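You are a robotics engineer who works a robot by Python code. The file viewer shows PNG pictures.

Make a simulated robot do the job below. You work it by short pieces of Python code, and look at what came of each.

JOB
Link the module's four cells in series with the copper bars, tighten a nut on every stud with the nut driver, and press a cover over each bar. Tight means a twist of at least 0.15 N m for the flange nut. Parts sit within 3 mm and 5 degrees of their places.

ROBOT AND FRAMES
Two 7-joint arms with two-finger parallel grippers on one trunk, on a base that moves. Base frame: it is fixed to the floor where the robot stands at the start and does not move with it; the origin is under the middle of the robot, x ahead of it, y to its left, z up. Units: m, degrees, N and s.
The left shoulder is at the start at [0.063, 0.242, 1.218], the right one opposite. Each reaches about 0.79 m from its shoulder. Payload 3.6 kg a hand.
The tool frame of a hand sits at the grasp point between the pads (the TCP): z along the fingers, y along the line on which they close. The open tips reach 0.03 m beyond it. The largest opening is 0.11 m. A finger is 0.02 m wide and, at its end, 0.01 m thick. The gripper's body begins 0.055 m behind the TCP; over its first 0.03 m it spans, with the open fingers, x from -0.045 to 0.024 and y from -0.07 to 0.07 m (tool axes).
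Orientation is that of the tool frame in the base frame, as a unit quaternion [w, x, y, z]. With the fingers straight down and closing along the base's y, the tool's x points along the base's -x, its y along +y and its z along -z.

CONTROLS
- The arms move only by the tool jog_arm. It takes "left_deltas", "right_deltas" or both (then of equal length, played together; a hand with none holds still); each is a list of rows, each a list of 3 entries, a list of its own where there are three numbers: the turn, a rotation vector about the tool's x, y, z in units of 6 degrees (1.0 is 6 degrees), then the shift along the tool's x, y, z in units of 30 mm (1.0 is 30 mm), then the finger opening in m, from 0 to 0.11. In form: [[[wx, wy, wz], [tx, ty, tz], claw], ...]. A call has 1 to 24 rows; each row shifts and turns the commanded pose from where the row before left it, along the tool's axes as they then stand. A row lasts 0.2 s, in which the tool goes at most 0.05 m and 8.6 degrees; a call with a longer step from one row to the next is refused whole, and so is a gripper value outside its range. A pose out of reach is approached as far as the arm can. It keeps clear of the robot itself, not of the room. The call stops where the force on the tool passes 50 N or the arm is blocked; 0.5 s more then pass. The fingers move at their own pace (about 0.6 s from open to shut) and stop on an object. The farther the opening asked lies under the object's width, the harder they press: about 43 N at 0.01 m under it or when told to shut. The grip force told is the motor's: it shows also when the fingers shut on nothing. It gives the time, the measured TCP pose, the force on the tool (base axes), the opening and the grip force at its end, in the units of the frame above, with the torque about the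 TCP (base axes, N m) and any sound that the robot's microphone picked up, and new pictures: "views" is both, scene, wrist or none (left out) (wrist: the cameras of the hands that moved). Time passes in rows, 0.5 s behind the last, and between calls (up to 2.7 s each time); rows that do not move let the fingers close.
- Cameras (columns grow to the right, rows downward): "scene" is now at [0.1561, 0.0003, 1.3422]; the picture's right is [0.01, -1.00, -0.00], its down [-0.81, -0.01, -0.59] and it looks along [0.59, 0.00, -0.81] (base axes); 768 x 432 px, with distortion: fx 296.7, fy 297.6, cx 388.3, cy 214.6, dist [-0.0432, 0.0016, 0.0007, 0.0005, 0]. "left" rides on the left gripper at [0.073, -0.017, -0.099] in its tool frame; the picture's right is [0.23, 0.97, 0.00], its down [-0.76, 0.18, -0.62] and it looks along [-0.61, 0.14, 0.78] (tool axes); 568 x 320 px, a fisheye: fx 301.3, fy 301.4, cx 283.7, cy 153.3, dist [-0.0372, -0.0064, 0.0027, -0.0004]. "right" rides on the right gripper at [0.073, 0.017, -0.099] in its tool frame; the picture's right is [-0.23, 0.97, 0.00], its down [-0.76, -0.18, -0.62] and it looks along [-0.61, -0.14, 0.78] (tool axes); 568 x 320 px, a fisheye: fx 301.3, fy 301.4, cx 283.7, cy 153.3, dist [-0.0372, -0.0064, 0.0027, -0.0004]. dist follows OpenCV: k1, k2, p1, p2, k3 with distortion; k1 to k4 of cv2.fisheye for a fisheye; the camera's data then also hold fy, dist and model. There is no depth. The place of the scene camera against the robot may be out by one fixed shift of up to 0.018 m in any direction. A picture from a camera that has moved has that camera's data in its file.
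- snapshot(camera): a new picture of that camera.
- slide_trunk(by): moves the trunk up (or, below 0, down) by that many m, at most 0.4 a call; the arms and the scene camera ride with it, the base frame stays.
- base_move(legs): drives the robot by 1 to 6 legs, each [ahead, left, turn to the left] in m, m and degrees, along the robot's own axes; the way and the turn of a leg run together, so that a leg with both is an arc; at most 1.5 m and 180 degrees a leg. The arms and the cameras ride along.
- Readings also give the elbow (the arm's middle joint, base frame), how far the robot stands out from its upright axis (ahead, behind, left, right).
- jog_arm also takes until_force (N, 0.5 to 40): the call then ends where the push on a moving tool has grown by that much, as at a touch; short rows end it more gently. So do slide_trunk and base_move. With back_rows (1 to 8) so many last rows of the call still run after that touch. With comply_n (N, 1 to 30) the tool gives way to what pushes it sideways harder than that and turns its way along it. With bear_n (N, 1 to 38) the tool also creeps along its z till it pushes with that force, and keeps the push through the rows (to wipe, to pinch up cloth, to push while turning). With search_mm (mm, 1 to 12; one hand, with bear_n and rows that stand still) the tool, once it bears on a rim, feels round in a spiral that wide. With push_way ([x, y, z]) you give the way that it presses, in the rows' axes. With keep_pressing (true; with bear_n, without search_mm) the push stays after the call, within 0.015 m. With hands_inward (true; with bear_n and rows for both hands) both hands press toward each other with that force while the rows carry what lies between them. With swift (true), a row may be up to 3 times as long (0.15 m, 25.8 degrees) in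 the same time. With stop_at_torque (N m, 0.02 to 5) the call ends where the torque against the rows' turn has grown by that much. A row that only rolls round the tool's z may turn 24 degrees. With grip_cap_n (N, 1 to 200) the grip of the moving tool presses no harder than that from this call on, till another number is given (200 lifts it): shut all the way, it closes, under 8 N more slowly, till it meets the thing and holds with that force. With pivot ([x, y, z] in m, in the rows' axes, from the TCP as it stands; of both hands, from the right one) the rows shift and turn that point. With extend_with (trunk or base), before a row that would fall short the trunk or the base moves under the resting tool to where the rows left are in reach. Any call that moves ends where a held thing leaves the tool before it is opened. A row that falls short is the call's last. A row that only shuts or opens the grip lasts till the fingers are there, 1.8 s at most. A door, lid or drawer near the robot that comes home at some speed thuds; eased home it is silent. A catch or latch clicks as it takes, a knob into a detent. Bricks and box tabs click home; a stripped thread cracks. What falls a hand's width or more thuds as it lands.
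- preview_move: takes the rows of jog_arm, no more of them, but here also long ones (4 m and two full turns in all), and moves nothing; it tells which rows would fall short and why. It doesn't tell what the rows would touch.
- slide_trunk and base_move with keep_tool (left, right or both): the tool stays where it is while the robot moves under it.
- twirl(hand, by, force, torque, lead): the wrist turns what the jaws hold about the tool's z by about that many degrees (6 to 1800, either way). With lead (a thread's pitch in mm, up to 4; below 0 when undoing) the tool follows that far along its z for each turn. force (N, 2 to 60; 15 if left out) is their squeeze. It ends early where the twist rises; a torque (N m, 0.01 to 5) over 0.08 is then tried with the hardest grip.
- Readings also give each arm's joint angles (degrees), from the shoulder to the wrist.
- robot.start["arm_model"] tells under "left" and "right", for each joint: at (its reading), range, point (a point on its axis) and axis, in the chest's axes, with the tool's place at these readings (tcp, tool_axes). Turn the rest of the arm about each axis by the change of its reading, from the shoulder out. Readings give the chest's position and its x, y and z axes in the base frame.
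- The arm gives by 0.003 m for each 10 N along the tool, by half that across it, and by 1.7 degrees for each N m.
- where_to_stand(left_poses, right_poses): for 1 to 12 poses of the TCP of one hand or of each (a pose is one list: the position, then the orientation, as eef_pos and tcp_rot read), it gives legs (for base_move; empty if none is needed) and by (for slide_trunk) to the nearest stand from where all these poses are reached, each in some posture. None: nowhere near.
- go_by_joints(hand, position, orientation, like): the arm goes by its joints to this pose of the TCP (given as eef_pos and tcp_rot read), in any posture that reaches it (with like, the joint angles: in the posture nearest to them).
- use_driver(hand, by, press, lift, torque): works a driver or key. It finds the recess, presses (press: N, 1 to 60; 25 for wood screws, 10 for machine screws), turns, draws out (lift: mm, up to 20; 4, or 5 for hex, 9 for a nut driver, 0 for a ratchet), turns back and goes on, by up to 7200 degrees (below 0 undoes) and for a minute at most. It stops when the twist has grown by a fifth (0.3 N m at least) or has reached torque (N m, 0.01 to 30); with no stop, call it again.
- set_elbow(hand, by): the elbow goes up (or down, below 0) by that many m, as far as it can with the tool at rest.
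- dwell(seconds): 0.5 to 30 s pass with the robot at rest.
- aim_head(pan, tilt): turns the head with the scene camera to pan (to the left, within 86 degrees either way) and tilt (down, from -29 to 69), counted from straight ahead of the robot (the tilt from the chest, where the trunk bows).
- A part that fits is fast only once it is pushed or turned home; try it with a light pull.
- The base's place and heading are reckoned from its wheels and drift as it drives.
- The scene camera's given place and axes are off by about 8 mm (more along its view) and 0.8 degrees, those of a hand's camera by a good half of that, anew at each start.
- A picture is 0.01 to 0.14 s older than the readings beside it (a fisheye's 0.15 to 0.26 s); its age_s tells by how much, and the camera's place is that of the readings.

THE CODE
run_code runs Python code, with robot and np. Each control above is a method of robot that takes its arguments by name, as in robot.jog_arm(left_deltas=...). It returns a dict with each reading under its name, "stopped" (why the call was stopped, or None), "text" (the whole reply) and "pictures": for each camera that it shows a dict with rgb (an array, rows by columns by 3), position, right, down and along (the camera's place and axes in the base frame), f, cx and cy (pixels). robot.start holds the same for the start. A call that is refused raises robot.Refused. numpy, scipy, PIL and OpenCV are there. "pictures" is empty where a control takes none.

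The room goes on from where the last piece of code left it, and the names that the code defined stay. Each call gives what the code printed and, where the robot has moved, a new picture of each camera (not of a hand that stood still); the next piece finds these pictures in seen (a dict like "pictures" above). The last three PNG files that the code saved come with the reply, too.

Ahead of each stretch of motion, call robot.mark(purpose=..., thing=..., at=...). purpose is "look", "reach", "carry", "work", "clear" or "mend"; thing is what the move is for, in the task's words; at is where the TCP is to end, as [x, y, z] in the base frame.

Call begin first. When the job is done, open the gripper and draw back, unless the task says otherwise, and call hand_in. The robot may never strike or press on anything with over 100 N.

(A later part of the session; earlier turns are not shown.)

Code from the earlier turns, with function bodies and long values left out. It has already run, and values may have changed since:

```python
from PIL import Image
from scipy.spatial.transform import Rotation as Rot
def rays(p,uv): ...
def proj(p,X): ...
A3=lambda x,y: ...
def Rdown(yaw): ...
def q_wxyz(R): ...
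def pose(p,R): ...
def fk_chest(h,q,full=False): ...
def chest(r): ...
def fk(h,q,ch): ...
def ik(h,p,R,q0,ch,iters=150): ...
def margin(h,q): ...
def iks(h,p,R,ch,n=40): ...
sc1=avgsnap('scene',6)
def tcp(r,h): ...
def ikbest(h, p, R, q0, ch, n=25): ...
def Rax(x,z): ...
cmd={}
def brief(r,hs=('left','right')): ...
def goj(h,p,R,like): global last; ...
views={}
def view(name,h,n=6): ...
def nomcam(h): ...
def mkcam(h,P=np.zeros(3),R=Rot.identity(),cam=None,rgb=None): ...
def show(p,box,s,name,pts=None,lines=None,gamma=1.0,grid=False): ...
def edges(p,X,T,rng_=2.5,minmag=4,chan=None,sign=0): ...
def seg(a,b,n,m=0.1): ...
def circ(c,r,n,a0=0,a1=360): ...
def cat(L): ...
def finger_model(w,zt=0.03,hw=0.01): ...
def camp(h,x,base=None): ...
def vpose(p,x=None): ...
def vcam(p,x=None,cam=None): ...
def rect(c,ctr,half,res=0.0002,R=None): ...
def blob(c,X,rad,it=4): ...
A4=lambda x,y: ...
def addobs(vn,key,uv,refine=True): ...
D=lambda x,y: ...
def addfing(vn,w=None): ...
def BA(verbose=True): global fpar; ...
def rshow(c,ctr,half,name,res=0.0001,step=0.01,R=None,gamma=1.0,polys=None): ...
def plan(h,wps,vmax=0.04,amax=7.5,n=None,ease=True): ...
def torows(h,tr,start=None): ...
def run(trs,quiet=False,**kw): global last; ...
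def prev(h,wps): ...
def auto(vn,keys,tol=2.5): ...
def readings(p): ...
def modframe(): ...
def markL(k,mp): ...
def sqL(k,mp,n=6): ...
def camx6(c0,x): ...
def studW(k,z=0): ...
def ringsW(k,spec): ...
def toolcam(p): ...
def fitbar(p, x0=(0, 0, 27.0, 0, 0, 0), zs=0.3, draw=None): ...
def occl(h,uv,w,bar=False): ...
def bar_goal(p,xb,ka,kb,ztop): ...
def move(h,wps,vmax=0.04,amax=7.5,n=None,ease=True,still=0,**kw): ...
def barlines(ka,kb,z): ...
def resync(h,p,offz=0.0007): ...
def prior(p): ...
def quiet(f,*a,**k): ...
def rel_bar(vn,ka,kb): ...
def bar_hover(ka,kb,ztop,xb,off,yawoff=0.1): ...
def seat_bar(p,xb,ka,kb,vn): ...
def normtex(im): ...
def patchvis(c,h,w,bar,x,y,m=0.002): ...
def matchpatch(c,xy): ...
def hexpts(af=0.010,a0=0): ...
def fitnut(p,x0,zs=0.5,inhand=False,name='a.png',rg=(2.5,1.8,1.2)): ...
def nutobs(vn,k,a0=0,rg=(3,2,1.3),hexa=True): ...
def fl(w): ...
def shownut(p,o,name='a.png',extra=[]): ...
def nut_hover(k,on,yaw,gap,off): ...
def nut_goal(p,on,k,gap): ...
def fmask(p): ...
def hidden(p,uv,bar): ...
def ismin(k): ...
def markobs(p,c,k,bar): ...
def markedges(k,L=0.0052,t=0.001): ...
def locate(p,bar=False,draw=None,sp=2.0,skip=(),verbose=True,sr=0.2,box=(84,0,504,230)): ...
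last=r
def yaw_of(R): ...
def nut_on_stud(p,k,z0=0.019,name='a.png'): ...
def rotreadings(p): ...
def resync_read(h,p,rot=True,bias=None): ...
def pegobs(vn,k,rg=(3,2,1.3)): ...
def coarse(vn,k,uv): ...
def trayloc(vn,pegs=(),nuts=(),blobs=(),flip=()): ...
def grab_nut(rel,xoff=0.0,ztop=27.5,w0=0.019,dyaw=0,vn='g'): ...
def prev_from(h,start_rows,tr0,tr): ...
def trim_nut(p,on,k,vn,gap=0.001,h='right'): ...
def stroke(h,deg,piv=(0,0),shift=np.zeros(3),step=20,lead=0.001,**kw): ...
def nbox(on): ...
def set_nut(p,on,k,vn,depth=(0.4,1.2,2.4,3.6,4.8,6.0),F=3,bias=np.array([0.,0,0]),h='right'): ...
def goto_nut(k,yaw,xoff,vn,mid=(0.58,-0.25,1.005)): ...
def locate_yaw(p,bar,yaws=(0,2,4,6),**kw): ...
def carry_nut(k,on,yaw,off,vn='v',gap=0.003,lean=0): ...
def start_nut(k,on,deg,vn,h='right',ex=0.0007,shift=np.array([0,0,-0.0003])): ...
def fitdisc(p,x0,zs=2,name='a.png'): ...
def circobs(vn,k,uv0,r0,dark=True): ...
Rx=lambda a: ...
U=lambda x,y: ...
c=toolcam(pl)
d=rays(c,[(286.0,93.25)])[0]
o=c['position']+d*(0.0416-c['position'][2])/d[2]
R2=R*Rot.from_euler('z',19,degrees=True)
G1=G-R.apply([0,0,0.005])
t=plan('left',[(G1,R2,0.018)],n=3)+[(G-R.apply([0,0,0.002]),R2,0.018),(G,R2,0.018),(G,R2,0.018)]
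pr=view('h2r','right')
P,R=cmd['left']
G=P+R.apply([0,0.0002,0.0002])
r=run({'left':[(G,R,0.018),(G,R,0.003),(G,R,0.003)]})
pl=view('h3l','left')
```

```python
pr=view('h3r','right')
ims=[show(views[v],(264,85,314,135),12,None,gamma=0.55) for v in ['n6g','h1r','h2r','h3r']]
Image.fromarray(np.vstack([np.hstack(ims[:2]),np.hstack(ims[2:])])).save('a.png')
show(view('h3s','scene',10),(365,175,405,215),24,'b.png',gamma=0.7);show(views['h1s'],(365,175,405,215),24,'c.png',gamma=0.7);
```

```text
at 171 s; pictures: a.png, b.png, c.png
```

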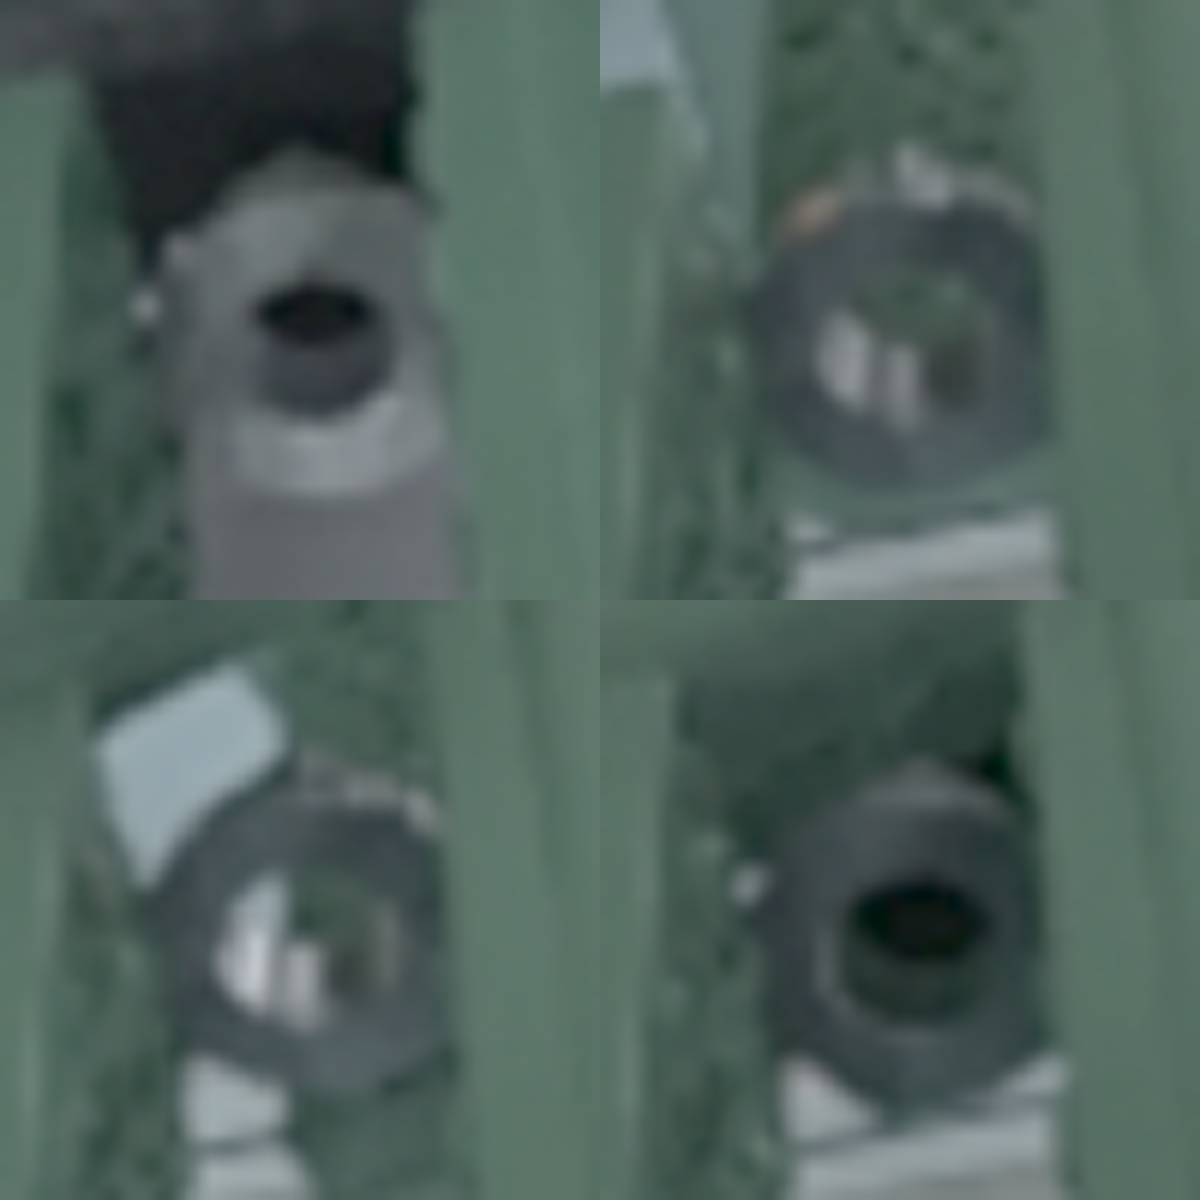

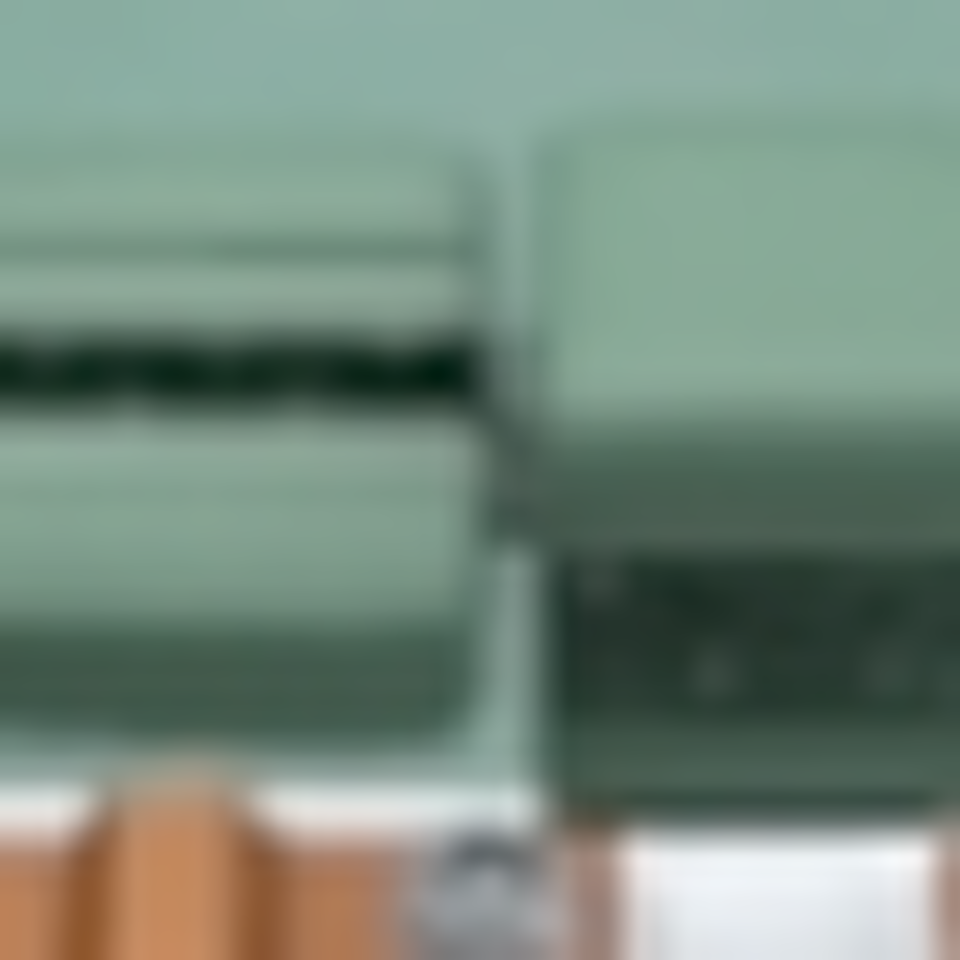

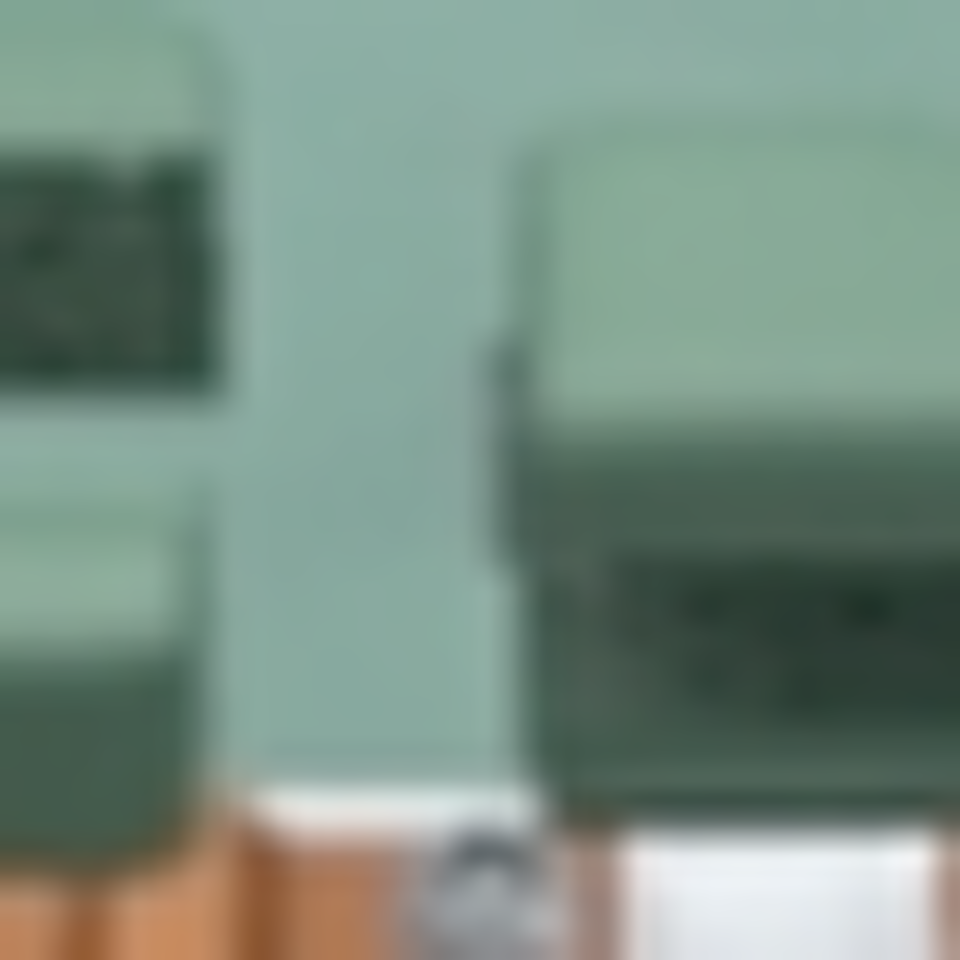

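```python
P,R=cmd['left']
robot.mark(purpose="mend",thing="flange nut",at=list(P+R.apply([0,0,0.0015])))
B=P+R.apply([0,0,-0.0008])
run({'left':[(B,R,0.0035),(B,R,0.016)]},quiet=True)
pl=view('h4l','left');xl=fitnut(pl,(-0.9,0.2,30.6,0),zs=0.3,rg=(2.2,1.5,1.0))
pr=view('h4r','right');show(pr,(264,85,314,135),14,'c.png',gamma=0.55);show(view('h4s','scene',10),(365,175,405,215),24,'b.png',gamma=0.7);brief(last)
```

```text
nut [-1.16 -0.58 30.62  3.37  3.39] n 38 rms 0.52
t 172.0 stopped None
left [ 0.5824 -0.0693  1.0713] | meas-cmd [ 1.1 -0.3 -0.8] mm [ 0.2  0.4 -0. ] deg F [-0.4, 0.3, -1.0] M [0.04, 0.01, -0.02] w 0.0159 gf 0.1 q [43.2, 47.4, -54.2, 119.8, -57.4, 37.9, -101.4]
right [ 0.5805 -0.131   1.0698] | meas-cmd [ 0.5 -1.  -0.2] mm [-0.2  0.2  0.1] deg F [0.6, 1.3, 0.2] M [0.03, 0.01, 0.02] w 0.012 gf 22.7 q [55.1, 50.7, -69.4, 119.7, 156.8, -30.3, 10.6]
   left joints allow a turn about the tool's z of : [80.0, -360.0]
at 172 s; pictures: scene, left, a.png, c.png, b.png
```

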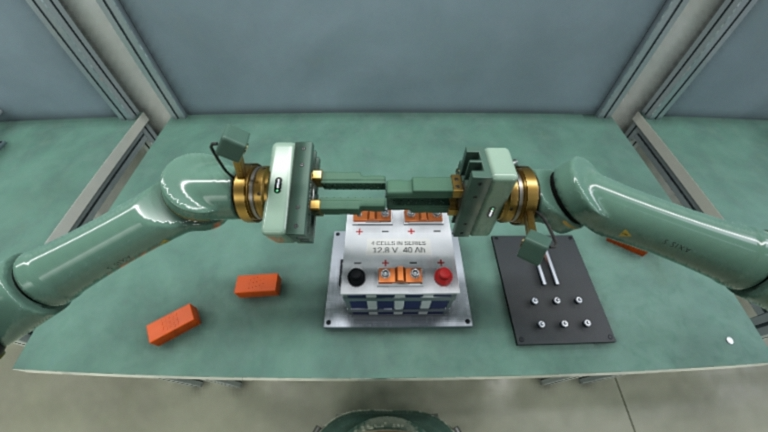

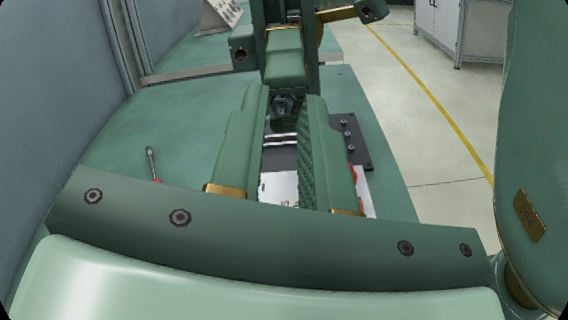

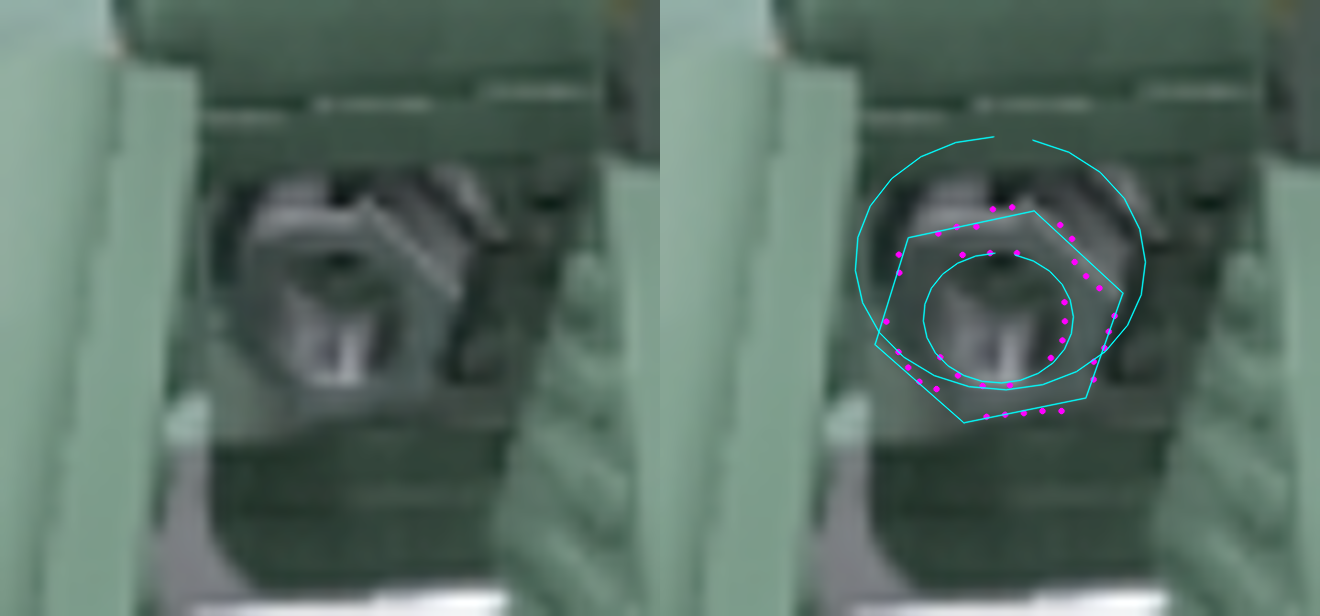

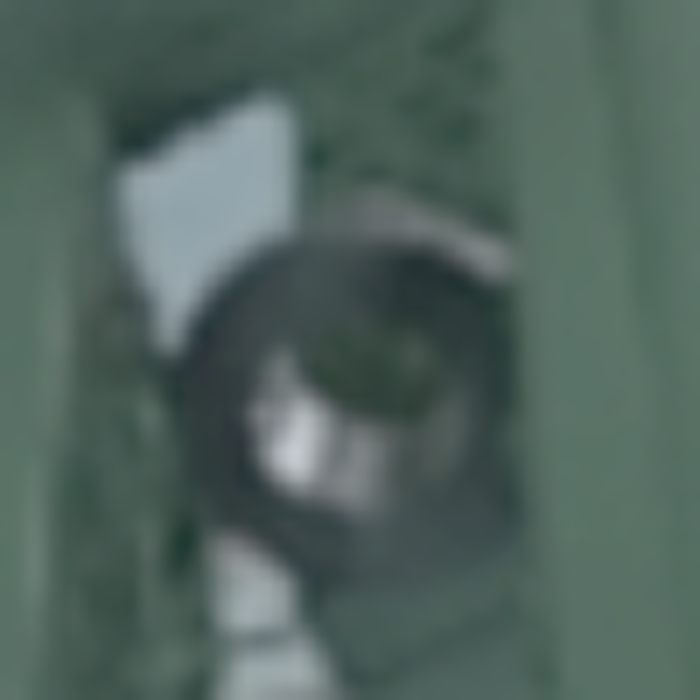

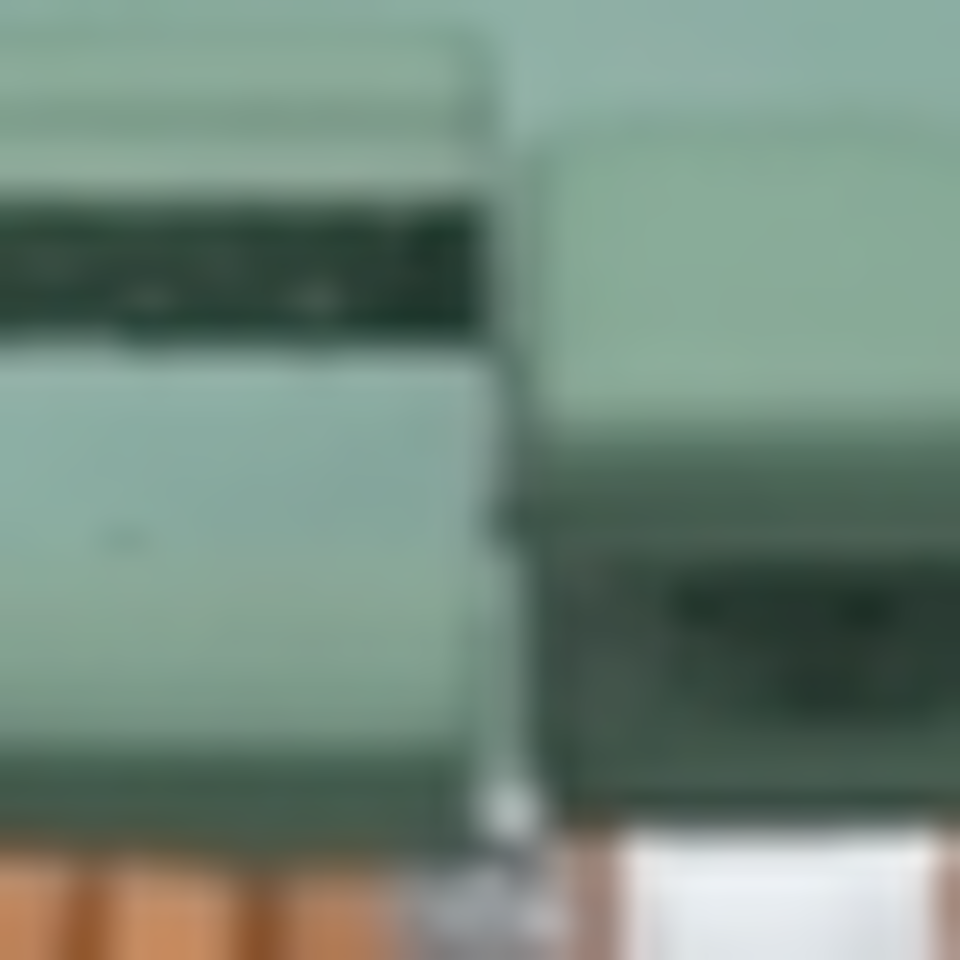

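```python
import inspect
pl=view('hoL_a','left');pr=view('hoR_a','right');ps=view('hoS_a','scene')
show(pl,(200,60,400,220),6,'a.png',gamma=0.6);show(pr,(180,60,380,220),6,'b.png',gamma=0.6);show(ps,(300,120,500,260),6,'c.png',gamma=0.7)
```

```text
at 172 s; pictures: a.png, b.png, c.png
```

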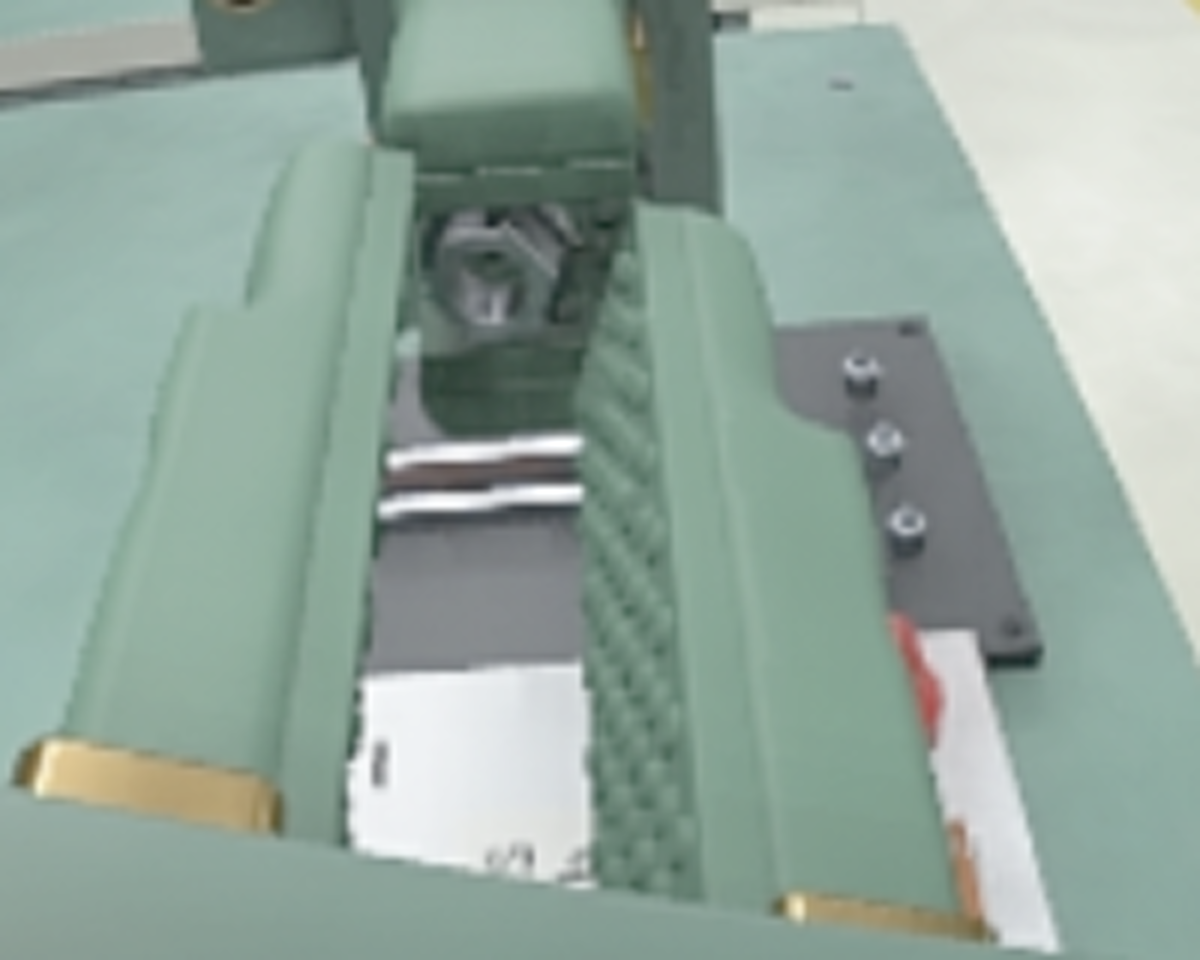

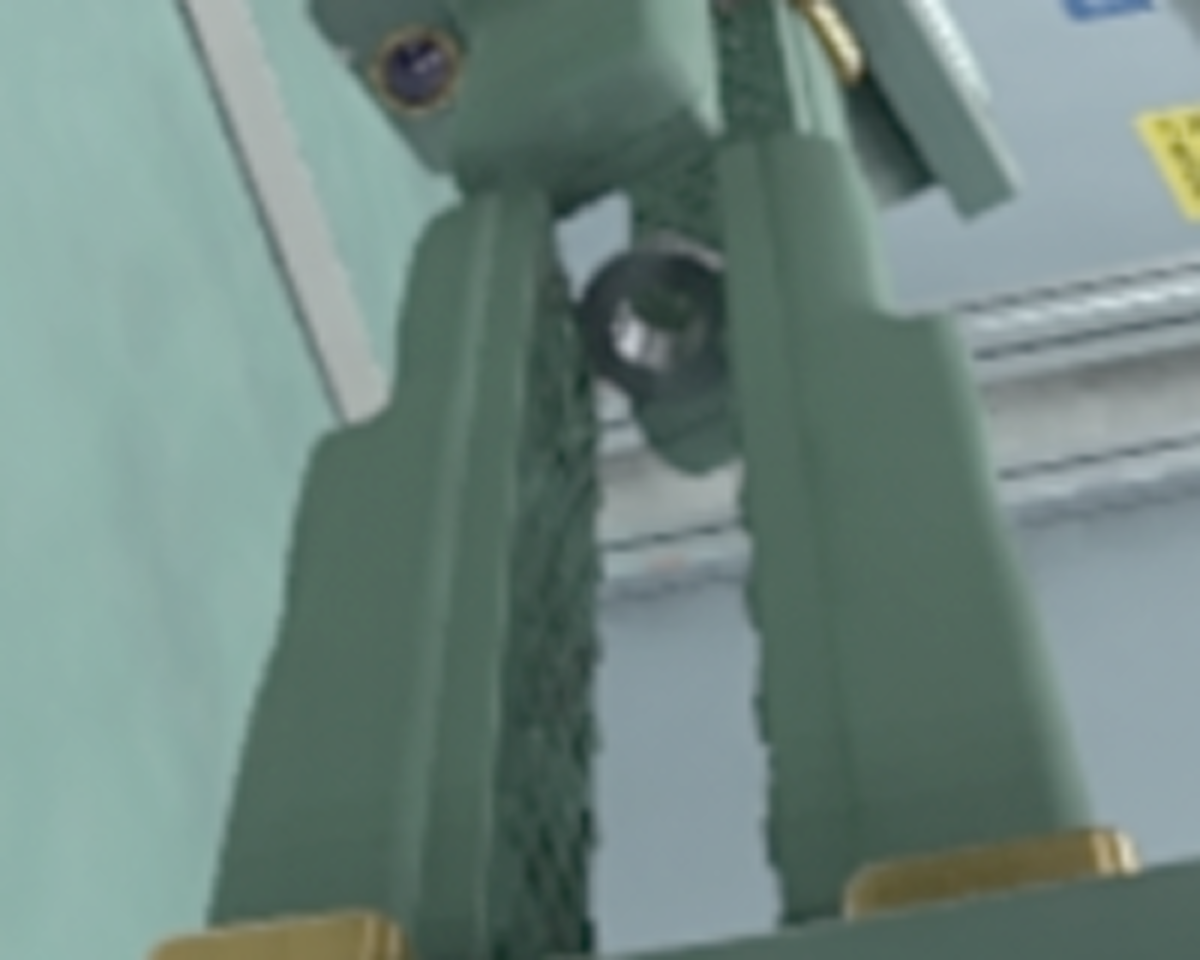

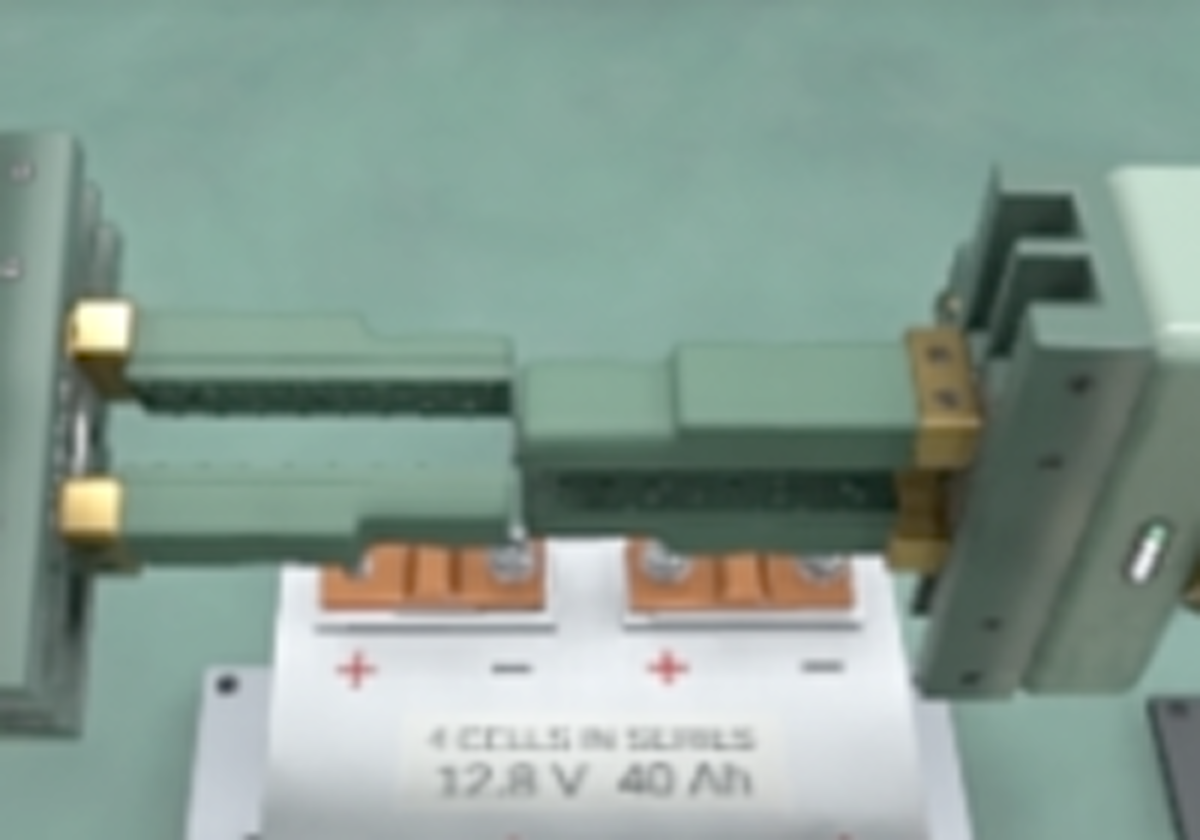

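```python
show(ps,(0,0,768,432),2,'a.png');show(views['sc1'],(0,0,768,432),2,'b.png');show(views['sc1'],(440,190,640,330),6,'c.png')
print(list(views.keys()))
```

```text
Traceback (most recent call last):
  File "code90", line 1, in <module>
    show(ps,(0,0,768,432),2,'a.png');show(views['sc1'],(0,0,768,432),2,'b.png');show(views['sc1'],(440,190,640,330),6,'c.png')
                                          ~~~~~^^^^^^^
KeyError: 'sc1'
at 172 s; pictures: a.png
```

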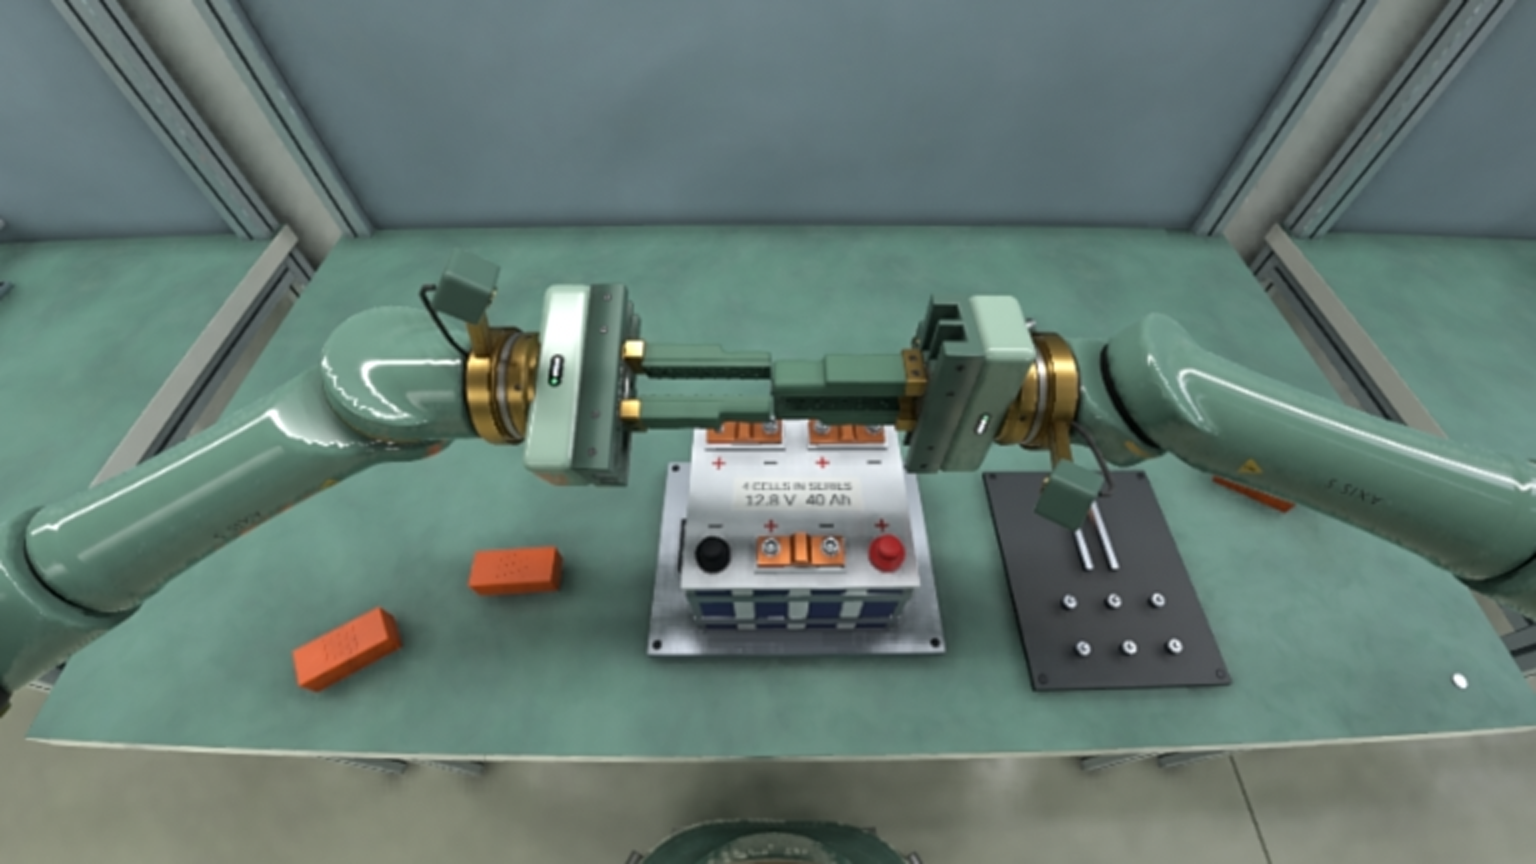

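```python
show(sc1,(0,0,768,432),2,'c.png')
x=fitnut(pl,(-1.2,-0.6,30.6),zs=1.5,name='a.png')
u=proj(toolcam(pr),np.array([0,0,0.028]))[0].round().astype(int);print(u)
show(pr,(u[0]-35,u[1]-35,u[0]+35,u[1]+35),14,'b.png',gamma=0.55)
```

```text
Traceback (most recent call last):
  File "code91", line 2, in <module>
    x=fitnut(pl,(-1.2,-0.6,30.6),zs=1.5,name='a.png')
  File "code40", line 12, in fitnut
    X,T=model(x);v=np.ones(len(X),bool)
        ~~~~~^^^
  File "code40", line 9, in model
    H=hexpts(0.010,x[3]);X,T=cat([seg(H[i],H[i+1],5,0.2) for i in range(6)]+[circ([0,0,0],x[4]*1e-3,18)])
                                                                                          ~^^^
IndexError: index 4 is out of bounds for axis 0 with size 4
at 172 s; pictures: c.png
```

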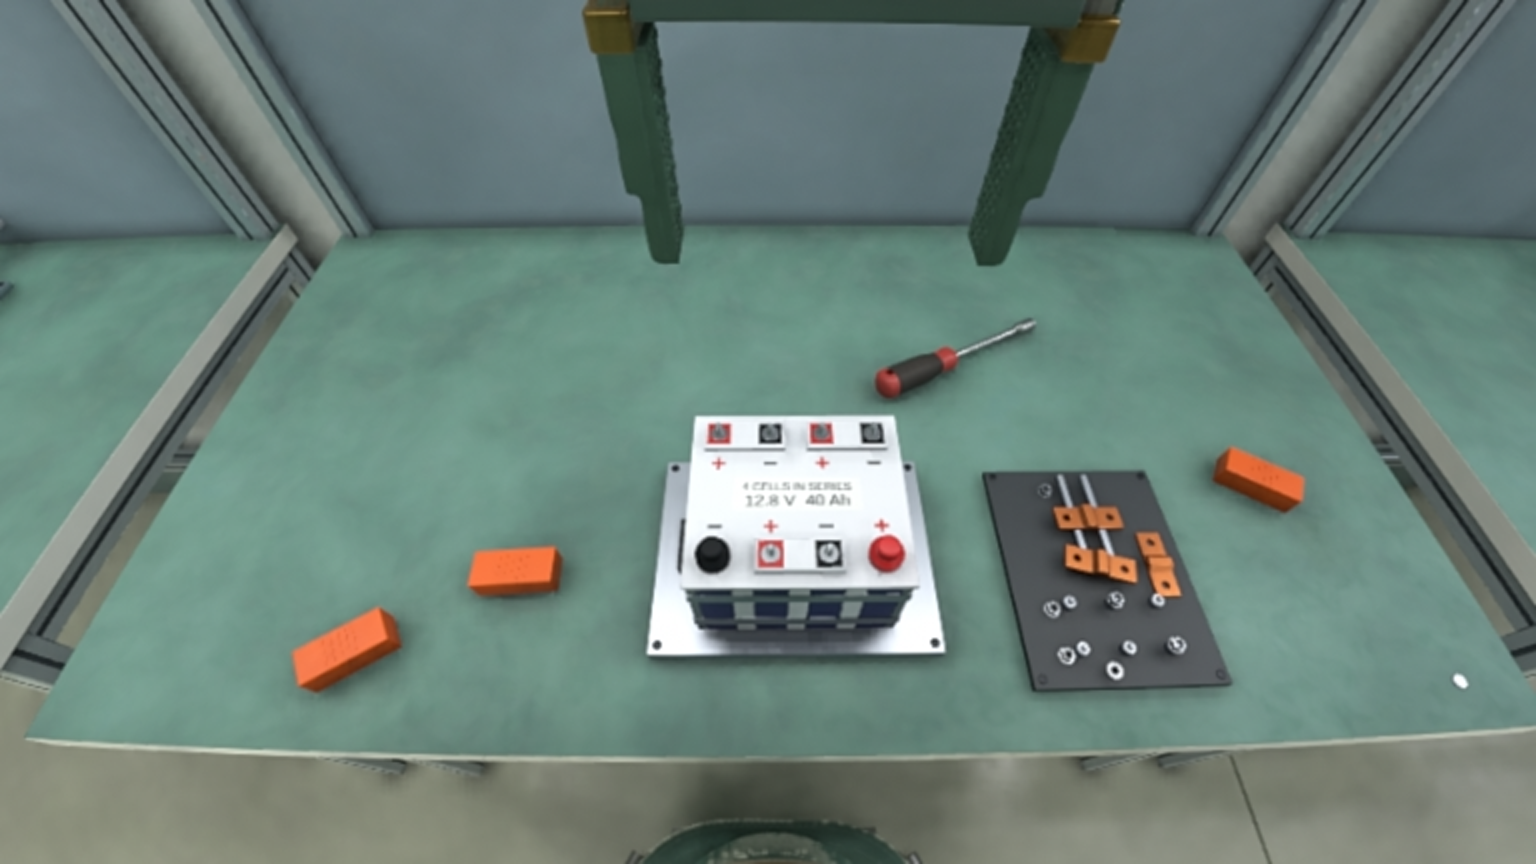

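```python
x=fitnut(pl,(-1.2,-0.6,30.6,3),zs=1.5,name='a.png')
u=proj(toolcam(pr),np.array([0,0,0.028]))[0].round().astype(int);print(u)
show(pr,(u[0]-35,u[1]-35,u[0]+35,u[1]+35),14,'b.png',gamma=0.55)
show(ps,(360,170,412,222),18,'c.png',gamma=0.7)
```

```text
nut [-0.56 -0.65 30.23  3.13  3.01] n 34 rms 0.69
[288 108]
at 172 s; pictures: a.png, b.png, c.png
```

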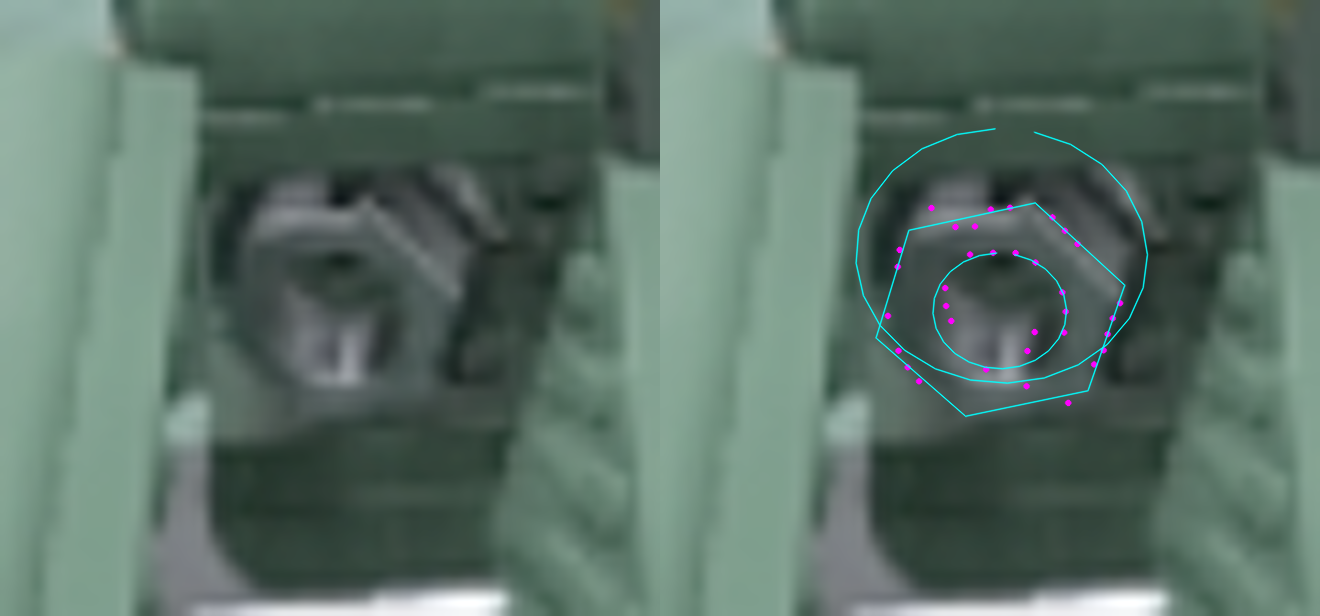

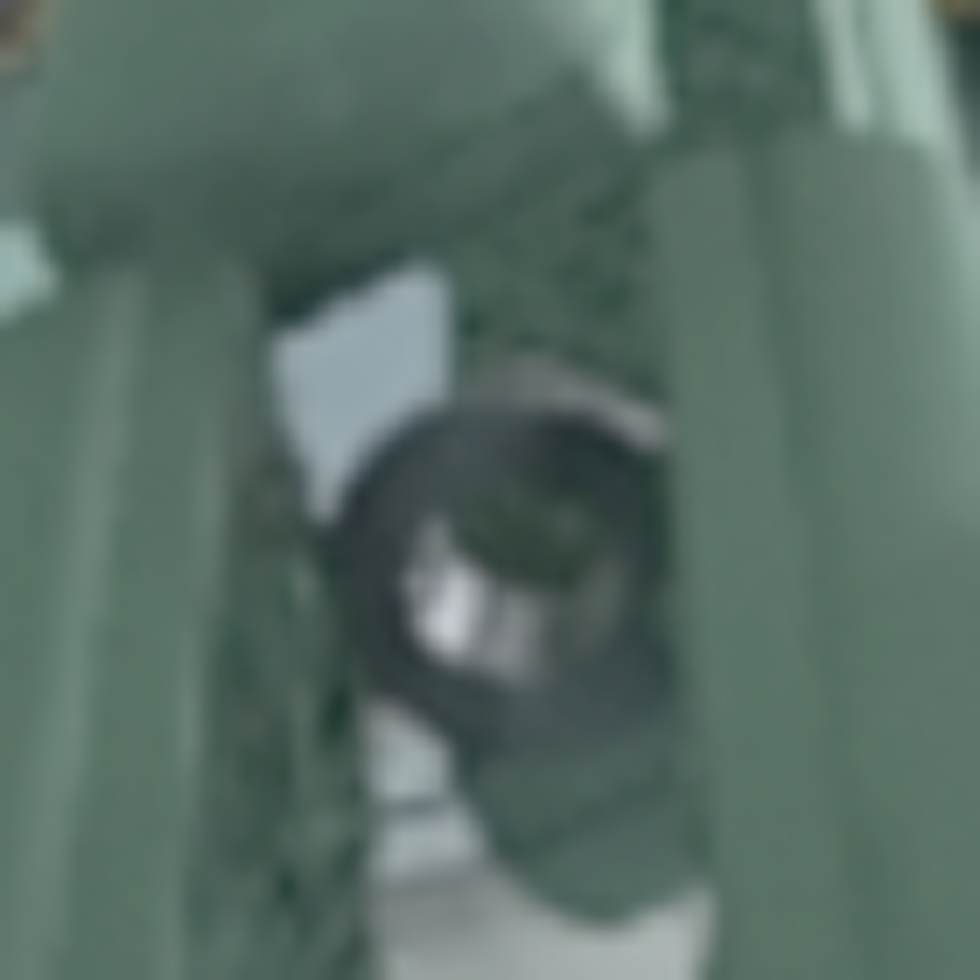

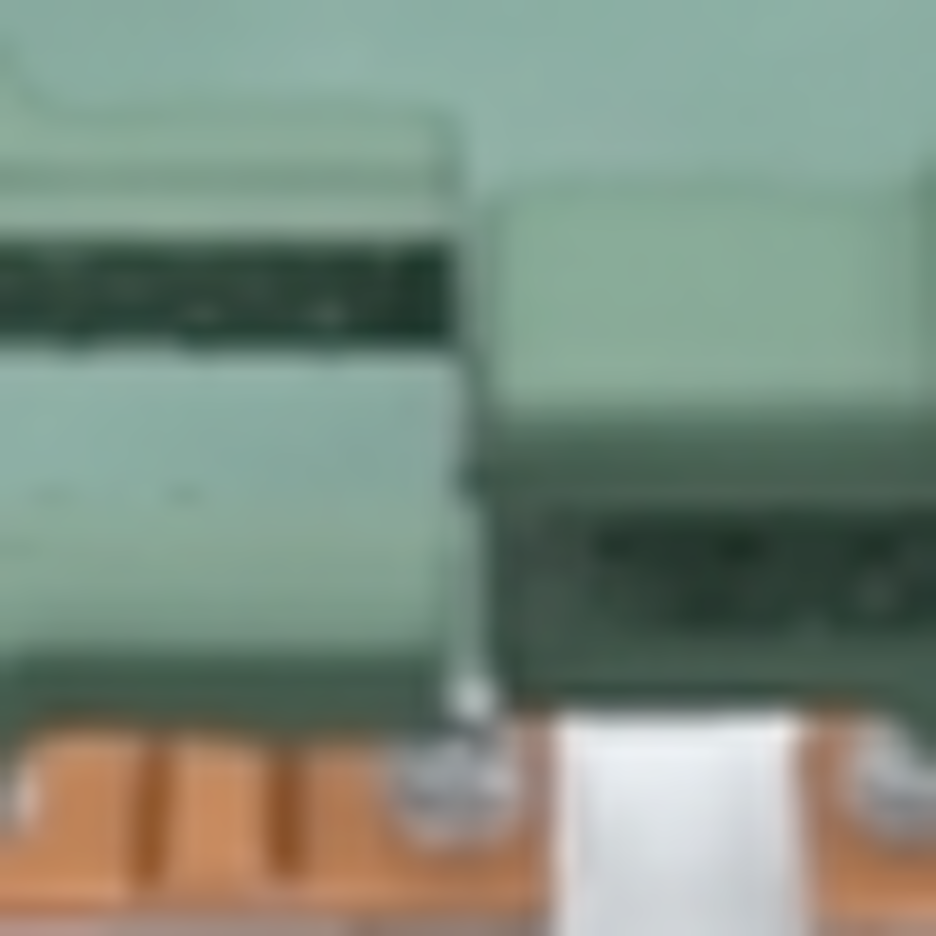

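```python
P,R=cmd['left']
G=P+R.apply([0,-0.0004,0.0032])
robot.mark(purpose="mend",thing="flange nut",at=list(G))
t=[(P+R.apply([0,-0.0004,d*1e-3]),R,0.016) for d in (1.0,1.9,2.6,3.2)]
r=run({'left':t+[t[-1]]*2},until_force=2.5)
brief(r,['right'])
pl=view('hoL_b','left');pr=view('hoR_b','right');ps=view('hoS_b','scene')
x=fitnut(pl,(-0.6,-0.3,28.5,3),zs=1.5,name='a.png')
show(pr,(u[0]-35,u[1]-35,u[0]+35,u[1]+35),14,'b.png',gamma=0.55)
show(ps,(360,170,412,222),18,'c.png',gamma=0.7)
```

```text
t 173.5 stopped stopped in row 5 (left hand): the force on the tool changed by as much as was asked (hand on the other arm); the commanded pose now lies on the row's line, as far along as the tool got
left [ 0.5828 -0.0711  1.0724] | meas-cmd [1.1 1.1 0.2] mm [ 0.2  0.4 -0. ] deg F [0.2, 0.9, -0.8] M [-0.01, 0.02, 0.01] w 0.0159 gf 0.4 q [43.4, 47.1, -54.4, 119.7, -57.6, 37.7, -101.2]
   left joints allow a turn about the tool's z of : [80.0, -360.0]
   stopped in row 5 (left hand) : the force on the tool changed by as much as was asked (hand on the other arm); the commanded pose now lies on the row's line, as far along as the tool got
t 173.5 stopped stopped in row 5 (left hand): the force on the tool changed by as much as was asked (hand on the other arm); the commanded pose now lies on the row's line, as far along as the tool got
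right [ 0.5806 -0.1312  1.0699] | meas-cmd [ 0.6 -1.2 -0.1] mm [-0.2  0.2 -0.1] deg F [-1.5, -1.1, 0.8] M [0.02, 0.03, 0.01] w 0.012 gf 22.9 q [55.0, 50.7, -69.4, 119.7, 156.9, -30.3, 10.6]
   left joints allow a turn about the tool's z of : [80.0, -360.0]
   stopped in row 5 (left hand) : the force on the tool changed by as much as was asked (hand on the other arm); the commanded pose now lies on the row's line, as far along as the tool got
nut [-0.29 -0.59 28.11  3.48  2.95] n 41 rms 0.52
at 173 s; pictures: scene, a.png, b.png, c.png
```

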